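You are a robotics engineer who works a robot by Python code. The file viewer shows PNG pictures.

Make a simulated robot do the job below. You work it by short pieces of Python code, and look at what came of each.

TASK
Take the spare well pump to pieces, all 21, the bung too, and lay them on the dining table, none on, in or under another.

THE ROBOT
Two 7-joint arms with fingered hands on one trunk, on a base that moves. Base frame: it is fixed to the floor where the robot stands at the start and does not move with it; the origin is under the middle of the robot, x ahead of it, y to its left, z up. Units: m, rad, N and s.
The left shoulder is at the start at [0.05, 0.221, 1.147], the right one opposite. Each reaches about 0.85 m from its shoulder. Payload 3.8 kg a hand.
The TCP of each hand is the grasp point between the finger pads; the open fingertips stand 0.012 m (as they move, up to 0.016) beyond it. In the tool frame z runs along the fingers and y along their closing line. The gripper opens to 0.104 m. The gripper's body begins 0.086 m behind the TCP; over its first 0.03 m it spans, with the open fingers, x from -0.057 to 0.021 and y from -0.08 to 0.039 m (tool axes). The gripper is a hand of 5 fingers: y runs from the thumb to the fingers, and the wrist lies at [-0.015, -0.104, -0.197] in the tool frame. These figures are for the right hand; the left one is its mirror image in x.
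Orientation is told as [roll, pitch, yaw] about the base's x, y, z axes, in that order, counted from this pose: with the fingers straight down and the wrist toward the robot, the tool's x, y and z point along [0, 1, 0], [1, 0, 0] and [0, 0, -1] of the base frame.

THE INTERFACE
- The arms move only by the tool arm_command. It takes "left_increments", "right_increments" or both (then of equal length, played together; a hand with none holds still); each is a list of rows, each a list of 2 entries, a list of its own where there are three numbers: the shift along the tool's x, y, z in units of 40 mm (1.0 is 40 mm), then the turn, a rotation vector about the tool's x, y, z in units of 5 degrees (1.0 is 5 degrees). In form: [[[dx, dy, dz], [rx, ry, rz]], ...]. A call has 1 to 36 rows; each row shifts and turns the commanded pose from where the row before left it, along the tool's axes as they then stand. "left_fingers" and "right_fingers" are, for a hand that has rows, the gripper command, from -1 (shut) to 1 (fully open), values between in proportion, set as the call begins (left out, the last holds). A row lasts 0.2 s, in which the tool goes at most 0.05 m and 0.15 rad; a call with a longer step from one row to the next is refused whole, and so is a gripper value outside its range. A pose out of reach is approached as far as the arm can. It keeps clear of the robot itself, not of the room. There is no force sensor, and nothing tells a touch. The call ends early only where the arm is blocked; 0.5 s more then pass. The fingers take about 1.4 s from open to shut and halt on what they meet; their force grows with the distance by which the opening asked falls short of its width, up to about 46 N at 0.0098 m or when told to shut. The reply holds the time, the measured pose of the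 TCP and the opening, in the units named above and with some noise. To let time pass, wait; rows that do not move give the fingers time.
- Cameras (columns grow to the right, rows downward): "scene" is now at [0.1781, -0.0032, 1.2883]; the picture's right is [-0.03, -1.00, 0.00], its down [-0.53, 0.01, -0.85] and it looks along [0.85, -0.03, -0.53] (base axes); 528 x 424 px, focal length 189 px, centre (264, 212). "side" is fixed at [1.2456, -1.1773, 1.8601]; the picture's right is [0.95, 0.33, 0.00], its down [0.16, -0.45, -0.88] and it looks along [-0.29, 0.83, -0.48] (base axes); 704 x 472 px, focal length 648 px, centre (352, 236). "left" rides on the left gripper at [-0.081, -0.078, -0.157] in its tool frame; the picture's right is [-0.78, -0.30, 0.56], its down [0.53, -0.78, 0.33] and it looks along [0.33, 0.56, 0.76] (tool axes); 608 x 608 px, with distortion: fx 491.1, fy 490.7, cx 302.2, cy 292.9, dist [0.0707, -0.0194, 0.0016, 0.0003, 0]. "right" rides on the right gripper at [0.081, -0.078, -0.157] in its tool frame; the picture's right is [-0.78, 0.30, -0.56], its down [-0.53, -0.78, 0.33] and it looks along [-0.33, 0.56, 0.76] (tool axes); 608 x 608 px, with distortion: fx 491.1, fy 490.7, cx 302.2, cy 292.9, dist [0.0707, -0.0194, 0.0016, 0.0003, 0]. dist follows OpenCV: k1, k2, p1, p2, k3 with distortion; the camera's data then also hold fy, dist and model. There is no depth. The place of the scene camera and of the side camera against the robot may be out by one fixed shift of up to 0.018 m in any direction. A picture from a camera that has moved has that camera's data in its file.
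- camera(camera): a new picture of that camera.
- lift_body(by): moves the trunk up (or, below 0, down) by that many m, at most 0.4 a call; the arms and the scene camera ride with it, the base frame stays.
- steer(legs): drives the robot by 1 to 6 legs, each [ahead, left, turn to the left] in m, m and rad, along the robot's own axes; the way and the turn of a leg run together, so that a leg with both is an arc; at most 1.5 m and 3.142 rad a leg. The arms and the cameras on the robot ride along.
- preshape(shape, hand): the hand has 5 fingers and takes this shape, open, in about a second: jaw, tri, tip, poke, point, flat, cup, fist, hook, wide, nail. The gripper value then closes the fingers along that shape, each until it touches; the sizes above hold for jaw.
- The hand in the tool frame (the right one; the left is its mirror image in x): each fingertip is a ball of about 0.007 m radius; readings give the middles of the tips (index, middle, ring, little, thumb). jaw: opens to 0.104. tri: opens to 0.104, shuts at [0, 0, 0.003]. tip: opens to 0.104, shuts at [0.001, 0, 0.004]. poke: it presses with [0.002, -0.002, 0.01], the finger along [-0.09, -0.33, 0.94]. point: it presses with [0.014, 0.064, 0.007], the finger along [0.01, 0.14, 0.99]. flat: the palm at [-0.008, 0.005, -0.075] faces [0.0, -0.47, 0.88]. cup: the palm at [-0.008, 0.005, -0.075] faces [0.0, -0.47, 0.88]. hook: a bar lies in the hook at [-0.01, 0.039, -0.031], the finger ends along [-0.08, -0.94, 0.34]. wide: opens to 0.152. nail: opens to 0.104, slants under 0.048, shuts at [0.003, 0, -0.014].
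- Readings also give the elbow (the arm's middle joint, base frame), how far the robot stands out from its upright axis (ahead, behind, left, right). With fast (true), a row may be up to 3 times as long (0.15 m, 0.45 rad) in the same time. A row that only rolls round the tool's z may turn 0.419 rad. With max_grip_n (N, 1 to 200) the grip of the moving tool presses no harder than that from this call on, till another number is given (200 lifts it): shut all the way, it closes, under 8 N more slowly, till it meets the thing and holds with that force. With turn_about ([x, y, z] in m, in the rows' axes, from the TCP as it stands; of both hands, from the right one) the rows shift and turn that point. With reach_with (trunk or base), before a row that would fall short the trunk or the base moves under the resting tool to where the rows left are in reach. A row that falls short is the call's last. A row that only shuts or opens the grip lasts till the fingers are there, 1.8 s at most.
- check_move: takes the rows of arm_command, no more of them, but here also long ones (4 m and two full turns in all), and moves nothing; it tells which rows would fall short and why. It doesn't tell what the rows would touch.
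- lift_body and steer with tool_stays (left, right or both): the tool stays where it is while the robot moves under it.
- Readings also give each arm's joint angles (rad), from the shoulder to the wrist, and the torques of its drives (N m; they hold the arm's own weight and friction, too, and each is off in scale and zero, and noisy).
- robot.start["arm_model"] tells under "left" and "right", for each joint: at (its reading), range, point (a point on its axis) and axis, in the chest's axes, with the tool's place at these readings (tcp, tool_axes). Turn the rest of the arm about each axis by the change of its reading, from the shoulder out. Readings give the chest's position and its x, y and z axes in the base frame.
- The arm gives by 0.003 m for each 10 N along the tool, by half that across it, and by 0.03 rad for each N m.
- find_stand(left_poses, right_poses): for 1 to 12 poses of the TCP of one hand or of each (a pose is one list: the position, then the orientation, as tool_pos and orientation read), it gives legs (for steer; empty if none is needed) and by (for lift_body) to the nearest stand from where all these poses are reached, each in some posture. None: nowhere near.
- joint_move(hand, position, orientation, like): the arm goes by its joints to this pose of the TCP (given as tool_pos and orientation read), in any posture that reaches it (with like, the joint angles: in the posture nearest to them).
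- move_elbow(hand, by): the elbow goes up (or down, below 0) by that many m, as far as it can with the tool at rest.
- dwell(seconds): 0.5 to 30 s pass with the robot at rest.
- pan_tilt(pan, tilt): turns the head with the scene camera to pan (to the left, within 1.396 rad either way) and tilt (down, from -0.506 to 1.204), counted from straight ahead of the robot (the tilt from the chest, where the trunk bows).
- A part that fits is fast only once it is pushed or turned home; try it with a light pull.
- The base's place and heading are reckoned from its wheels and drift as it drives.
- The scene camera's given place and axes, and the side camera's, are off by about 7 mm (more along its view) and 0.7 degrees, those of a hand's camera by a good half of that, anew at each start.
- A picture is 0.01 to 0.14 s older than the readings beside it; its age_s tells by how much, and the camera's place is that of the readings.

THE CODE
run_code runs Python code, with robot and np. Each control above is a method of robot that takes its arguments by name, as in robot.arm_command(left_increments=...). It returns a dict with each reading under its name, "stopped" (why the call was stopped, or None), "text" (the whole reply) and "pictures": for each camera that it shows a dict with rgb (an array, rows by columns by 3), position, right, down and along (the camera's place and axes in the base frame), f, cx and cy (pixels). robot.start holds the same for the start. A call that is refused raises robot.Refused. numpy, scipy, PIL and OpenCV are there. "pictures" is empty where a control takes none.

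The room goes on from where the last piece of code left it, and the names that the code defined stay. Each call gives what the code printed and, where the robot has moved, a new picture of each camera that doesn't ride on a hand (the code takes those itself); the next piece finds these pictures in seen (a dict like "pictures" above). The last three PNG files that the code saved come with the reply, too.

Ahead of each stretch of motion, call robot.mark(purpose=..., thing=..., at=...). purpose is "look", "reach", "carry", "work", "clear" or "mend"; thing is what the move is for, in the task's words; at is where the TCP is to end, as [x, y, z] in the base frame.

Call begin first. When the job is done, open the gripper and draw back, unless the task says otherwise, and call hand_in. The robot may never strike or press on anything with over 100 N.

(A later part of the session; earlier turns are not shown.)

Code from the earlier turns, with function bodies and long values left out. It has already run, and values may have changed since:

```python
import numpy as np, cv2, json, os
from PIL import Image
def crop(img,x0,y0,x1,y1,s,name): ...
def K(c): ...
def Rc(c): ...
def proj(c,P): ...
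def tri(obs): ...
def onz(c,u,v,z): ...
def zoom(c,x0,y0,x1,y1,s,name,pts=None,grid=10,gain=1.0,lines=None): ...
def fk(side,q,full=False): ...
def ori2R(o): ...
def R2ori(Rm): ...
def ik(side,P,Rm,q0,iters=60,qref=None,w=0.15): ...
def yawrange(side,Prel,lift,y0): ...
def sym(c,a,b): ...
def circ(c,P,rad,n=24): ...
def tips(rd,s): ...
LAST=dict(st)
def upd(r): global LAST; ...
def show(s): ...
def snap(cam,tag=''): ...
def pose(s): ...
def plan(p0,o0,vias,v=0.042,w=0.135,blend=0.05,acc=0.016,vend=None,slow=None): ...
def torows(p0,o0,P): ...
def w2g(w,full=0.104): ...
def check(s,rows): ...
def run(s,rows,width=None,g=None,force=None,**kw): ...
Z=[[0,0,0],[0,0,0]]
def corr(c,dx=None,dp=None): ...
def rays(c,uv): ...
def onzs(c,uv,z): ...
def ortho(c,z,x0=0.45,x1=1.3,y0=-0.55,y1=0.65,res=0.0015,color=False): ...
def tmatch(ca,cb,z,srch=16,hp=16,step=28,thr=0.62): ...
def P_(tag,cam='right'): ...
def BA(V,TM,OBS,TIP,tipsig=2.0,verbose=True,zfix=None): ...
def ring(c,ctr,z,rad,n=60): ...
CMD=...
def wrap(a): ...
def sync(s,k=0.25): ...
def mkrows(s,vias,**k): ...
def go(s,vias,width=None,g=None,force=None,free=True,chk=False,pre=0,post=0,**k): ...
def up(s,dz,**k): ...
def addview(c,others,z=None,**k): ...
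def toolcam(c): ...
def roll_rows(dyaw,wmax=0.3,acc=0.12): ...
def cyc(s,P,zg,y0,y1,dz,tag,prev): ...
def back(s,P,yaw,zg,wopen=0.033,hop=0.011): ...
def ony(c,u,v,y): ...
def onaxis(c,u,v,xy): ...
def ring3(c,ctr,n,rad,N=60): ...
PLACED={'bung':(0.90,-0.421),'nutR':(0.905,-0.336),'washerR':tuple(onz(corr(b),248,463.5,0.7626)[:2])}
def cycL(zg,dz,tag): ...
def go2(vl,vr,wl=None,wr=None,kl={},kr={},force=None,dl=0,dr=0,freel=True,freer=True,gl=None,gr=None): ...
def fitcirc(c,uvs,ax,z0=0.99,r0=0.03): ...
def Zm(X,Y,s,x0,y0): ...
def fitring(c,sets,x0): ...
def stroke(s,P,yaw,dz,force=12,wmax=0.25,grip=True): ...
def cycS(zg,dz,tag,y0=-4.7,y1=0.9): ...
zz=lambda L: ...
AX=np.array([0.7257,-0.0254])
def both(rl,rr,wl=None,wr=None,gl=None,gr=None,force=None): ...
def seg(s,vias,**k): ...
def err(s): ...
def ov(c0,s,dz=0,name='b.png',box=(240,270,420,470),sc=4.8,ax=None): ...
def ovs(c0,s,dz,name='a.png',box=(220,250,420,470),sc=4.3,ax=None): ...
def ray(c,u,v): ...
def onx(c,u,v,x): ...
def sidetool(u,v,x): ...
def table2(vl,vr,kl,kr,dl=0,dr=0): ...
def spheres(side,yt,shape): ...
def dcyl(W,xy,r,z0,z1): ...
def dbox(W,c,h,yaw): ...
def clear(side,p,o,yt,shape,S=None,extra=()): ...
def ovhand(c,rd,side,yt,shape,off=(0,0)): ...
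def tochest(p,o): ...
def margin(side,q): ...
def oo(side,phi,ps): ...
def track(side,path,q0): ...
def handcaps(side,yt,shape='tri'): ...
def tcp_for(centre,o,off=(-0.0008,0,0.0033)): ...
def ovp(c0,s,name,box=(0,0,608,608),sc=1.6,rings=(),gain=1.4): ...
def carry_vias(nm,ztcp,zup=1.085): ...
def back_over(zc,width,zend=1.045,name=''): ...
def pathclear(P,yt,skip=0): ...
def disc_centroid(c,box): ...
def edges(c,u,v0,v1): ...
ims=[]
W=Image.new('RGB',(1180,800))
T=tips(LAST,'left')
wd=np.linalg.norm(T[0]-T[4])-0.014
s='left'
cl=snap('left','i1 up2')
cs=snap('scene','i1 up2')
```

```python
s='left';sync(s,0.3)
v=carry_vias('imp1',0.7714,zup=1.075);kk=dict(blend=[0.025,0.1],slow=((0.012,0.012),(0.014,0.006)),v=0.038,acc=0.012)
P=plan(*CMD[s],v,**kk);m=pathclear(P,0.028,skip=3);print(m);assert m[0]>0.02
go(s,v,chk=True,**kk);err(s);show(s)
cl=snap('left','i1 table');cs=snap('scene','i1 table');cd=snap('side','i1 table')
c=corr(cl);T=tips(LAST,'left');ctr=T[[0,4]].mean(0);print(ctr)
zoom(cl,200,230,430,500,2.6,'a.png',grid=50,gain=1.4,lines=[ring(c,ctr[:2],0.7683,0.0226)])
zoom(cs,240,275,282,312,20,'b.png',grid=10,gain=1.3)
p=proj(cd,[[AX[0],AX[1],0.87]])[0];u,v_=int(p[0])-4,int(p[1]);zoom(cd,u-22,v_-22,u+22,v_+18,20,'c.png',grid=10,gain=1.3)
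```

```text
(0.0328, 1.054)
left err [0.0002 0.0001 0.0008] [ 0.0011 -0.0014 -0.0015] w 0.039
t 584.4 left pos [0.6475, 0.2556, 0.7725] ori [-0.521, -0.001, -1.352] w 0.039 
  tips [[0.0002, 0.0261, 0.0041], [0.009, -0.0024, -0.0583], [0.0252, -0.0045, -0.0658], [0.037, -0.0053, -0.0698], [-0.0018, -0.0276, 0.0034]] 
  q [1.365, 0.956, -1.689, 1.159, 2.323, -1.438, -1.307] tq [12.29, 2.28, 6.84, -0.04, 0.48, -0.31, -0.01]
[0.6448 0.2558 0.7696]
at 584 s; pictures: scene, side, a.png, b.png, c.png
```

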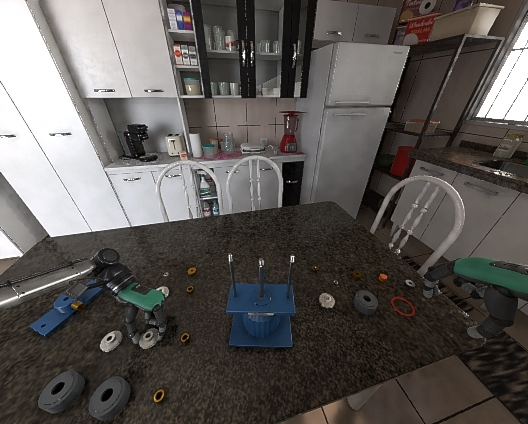

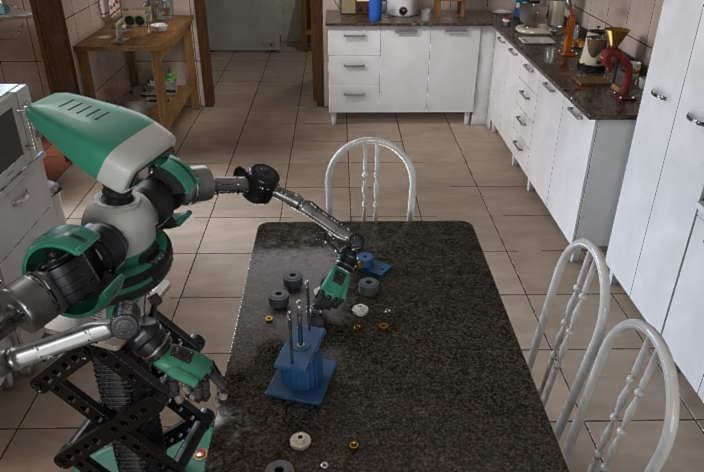

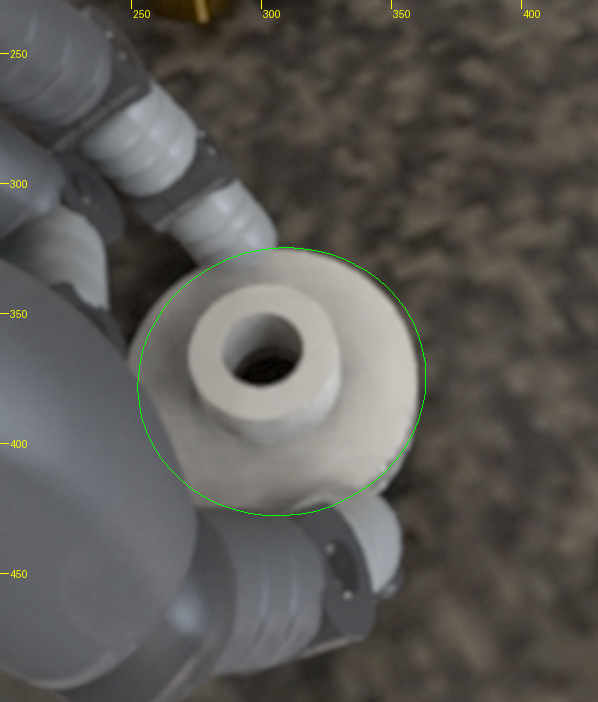

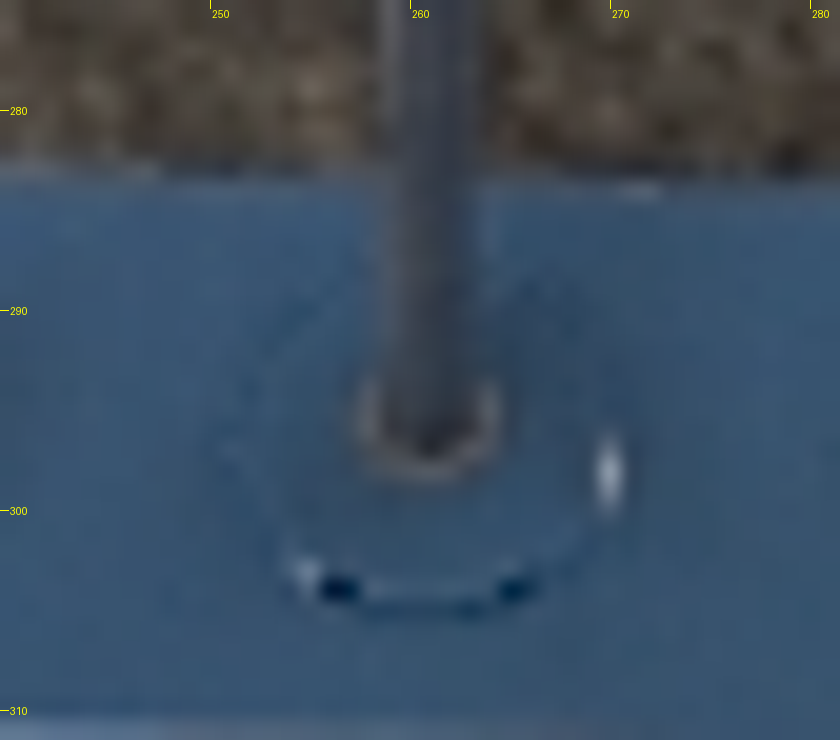

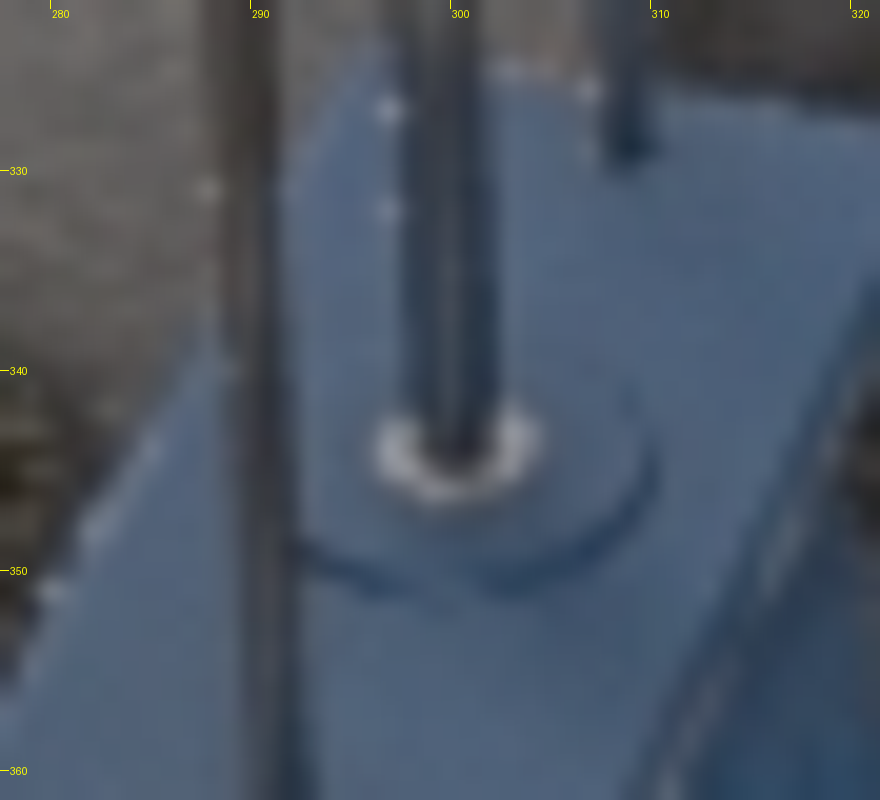

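```python
s='left';PLACED['impeller1']=(0.646,0.256)
p=CMD[s][0].copy();tgt=[0.645,0.17,0.915]
print(clear('left',tgt,CMD[s][1],0.058,'tip'))
robot.mark(purpose='clear',thing='first impeller',at=tgt)
go(s,[([p[0],p[1],0.86],None),(tgt,None)],width=0.054,pre=3,blend=0.05,slow=((0.014,0.008),(0,0)),chk=True);err(s)
cl=snap('left','foot');cs=snap('scene','end1');cd=snap('side','end1')
c=corr(cl);u,v_=proj(c,[[AX[0],AX[1],0.871]])[0];print(u,v_)
zoom(cl,0,0,608,608,1.5,'a.png',grid=50,gain=1.3)
u,v_=int(u),int(v_);zoom(cl,u-55,v_-55,u+55,v_+45,9,'b.png',grid=20,gain=1.3)
```

```text
{'shaft': (0.1421, 'idx0'), 'NL': (0.0817, 'idx0'), 'NR': (0.2053, 'idx2'), 'flange': (0.0717, 'idx2'), 'table': (0.1431, 'th2')}
left err [-0.001  -0.0001 -0.0009] [ 0.0016  0.0012 -0.0019] w 0.0547
165.63978642475058 158.09408936338855
at 588 s; pictures: scene, side, a.png, b.png
```

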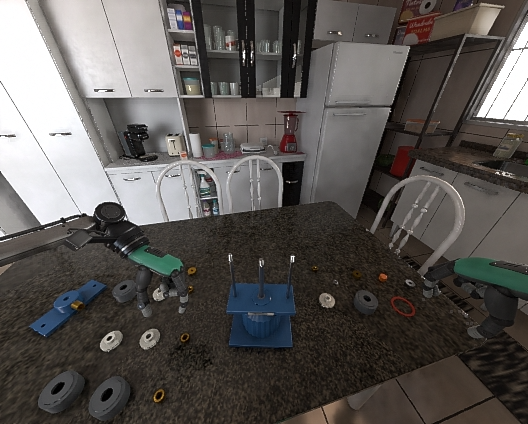

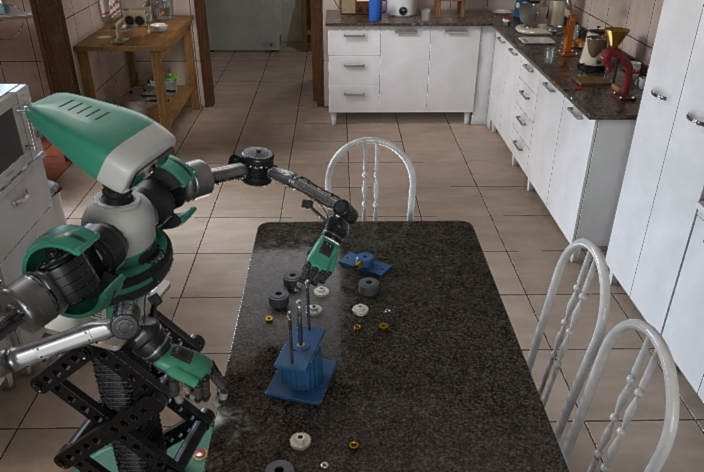

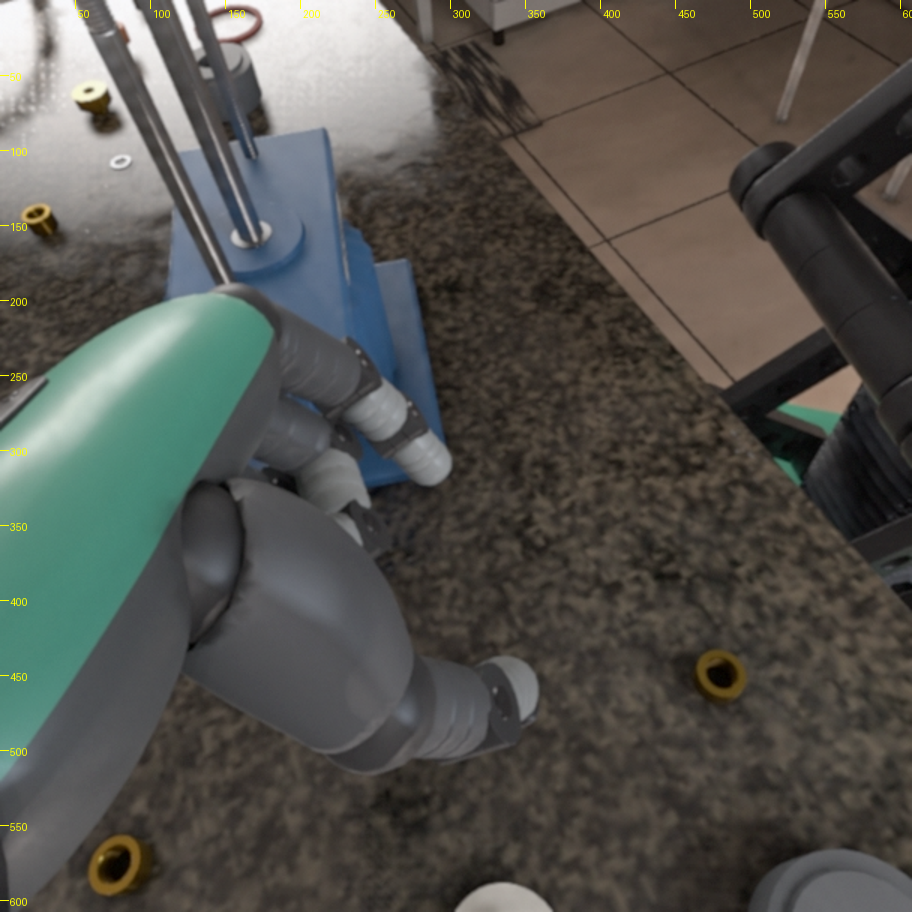

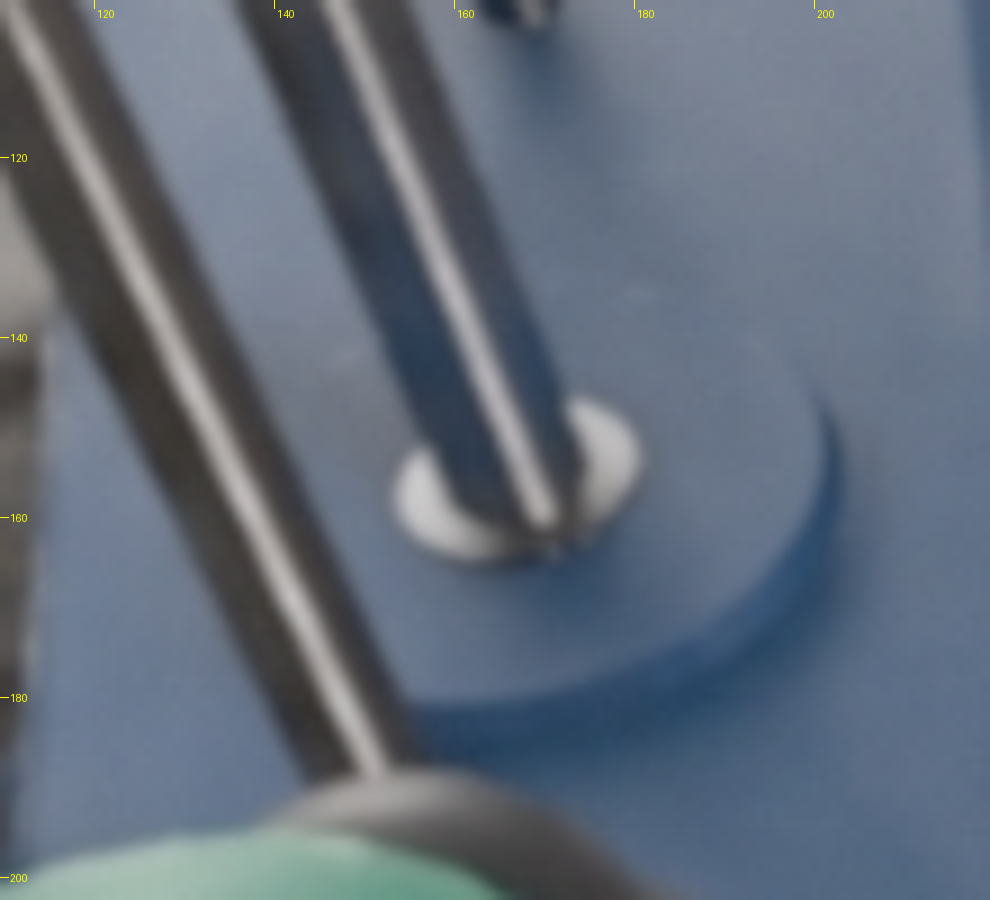

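```python
tgt=[0.60,0.30,1.10]
robot.mark(purpose='clear',thing='the laid-out pieces',at=tgt)
rl=seg('left',[(tgt,[-0.1,0,-0.6])]);t=check('left',rl);print(t);assert t.startswith('every row')
both(rl,[Z],gl=1,gr=1,force=200);show('left');show('right')
cs=snap('scene','end2');cd=snap('side','end2');cl=snap('left','end2');cr=snap('right','end2')
pts=[[AX[0],AX[1],0.765]]+[[v[0],v[1],0.765] for v in PLACED.values()];print(len(pts),list(PLACED))
zoom(cs,10,240,270,424,4,'a.png',grid=20,gain=1.3)
zoom(cs,220,230,480,400,4,'b.png',grid=20,gain=1.3)
zoom(cd,230,220,450,472,4,'c.png',grid=20,gain=1.3)
xy=np.array([[v[0],v[1]] for v in PLACED.values()]);D=np.linalg.norm(xy[:,None]-xy[None],axis=2)+np.eye(len(xy));print('min centre distance',D.min(), 'edge margins',(0.936*xy[:,0]+0.351*xy[:,1]-0.463).min(),(0.856-0.351*xy[:,0]+0.936*xy[:,1]).min())
```

```text
every row is in reach
left fingertips at the last pose, as now bent (base frame): [[0.627, 0.281, 1.096], [0.604, 0.314, 1.146], [0.611, 0.33, 1.153], [0.617, 0.34, 1.158], [0.57, 0.32, 1.097]]
t 590.0 left pos [0.5996, 0.3001, 1.1005] ori [-0.1, -0.004, -0.597] w 0.0939 
  tips [[0.0001, 0.0557, 0.0037], [0.0098, -0.0042, -0.0468], [0.0242, -0.0071, -0.0553], [0.0377, -0.0083, -0.0622], [-0.0001, -0.0591, 0.0011]] 
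  q [1.866, 1.702, -1.262, 2.026, 2.056, -1.401, -0.279] tq [6.06, -2.74, 7.44, -1.03, 0.44, 0.57, 0.06]
t 590.0 right pos [0.6599, -0.3707, 0.9788] ori [0.0, 0.004, 0.298] w 0.0979 
  tips [[0.0087, 0.0582, 0.0029], [-0.0081, 0.0588, 0.0044], [-0.025, -0.0062, -0.0553], [-0.0369, -0.0086, -0.0615], [0.0001, -0.0587, 0.0018]] 
  q [2.084, 1.963, -1.773, 2.475, -1.768, 1.166, -2.77] tq [3.04, -3.64, 6.98, 0.81, -0.13, -0.75, 0.0]
21 ['bung', 'nutR', 'washerR', 'nutL', 'washerL', 'head', 'gasket', 'shaftnut', 'bowl4', 'spacer4', 'impeller4', 'bowl3', 'spacer3', 'impeller3', 'bowl2', 'spacer2', 'impeller2', 'bowl1', 'spacer1', 'impeller1']
min centre distance 0.07150174823037546 edge margins 0.1032800000000001 0.07736499999999996
at 593 s; pictures: scene, side, a.png, b.png, c.png
```

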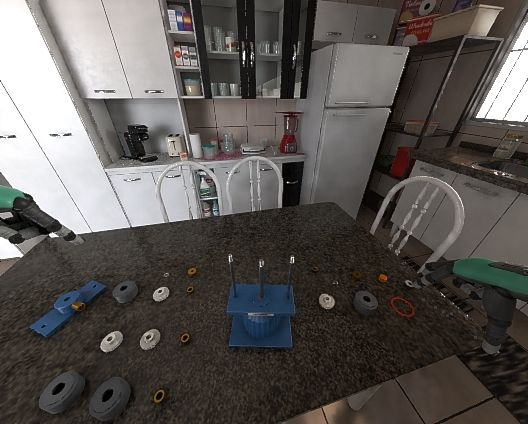

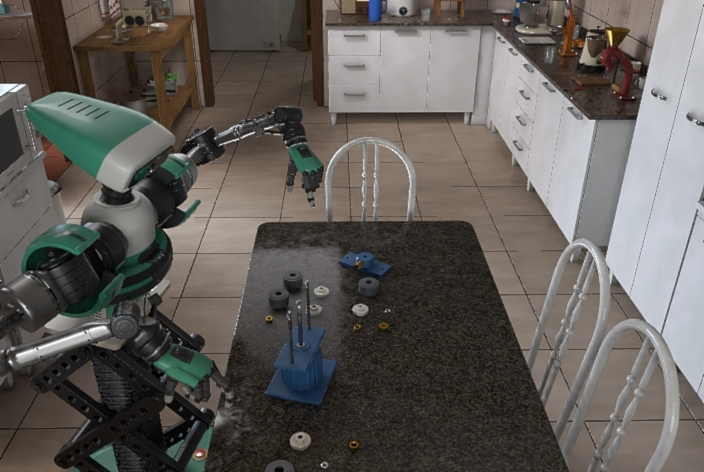

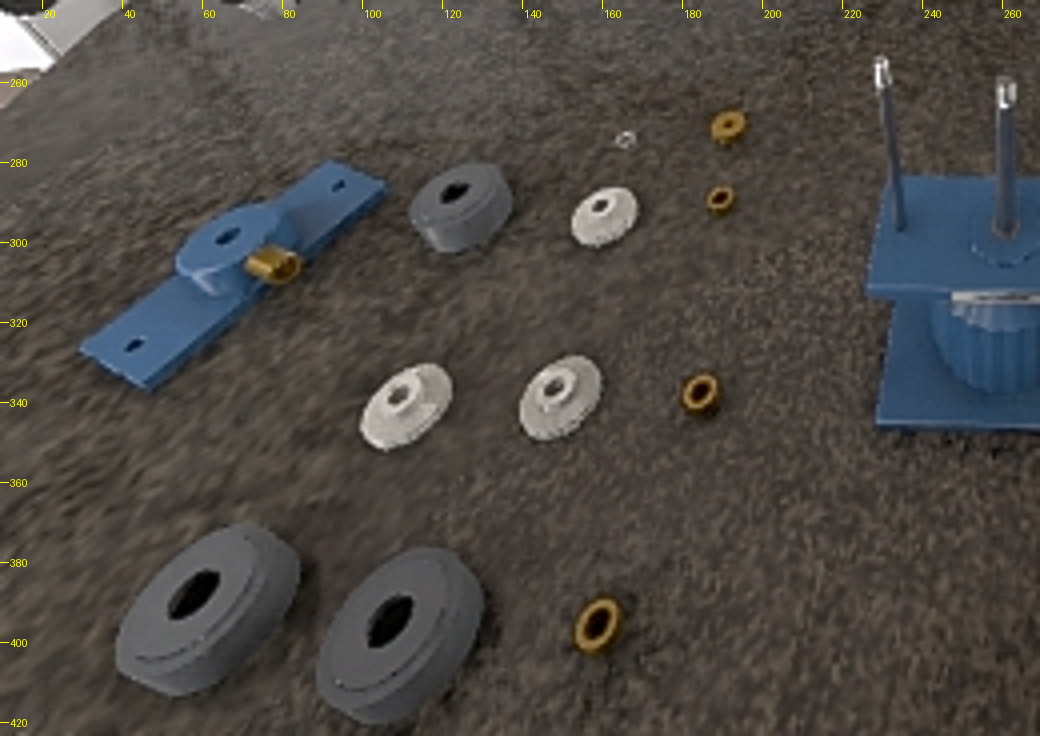

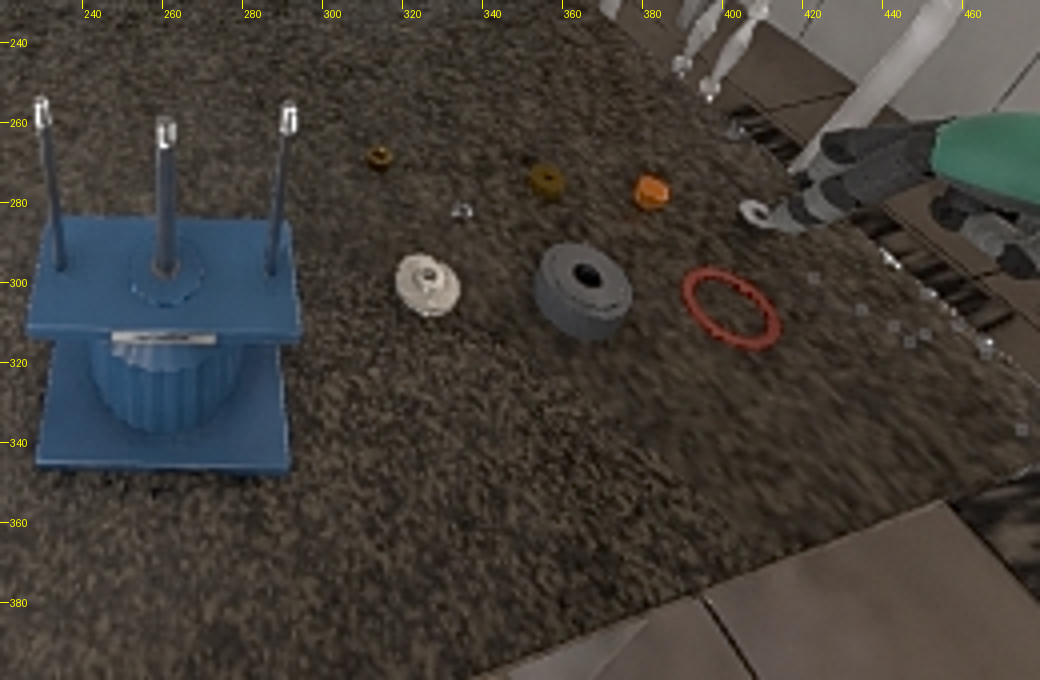

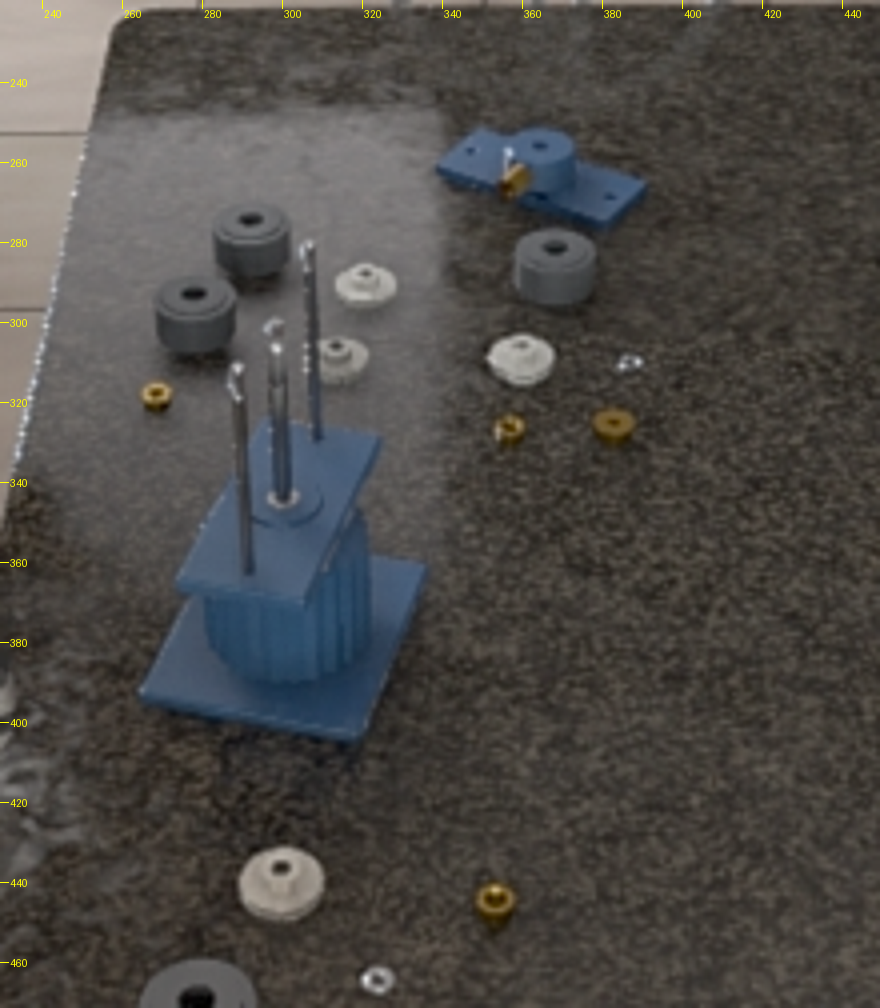

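Request:
hand_in()

```text
Handed in.
```

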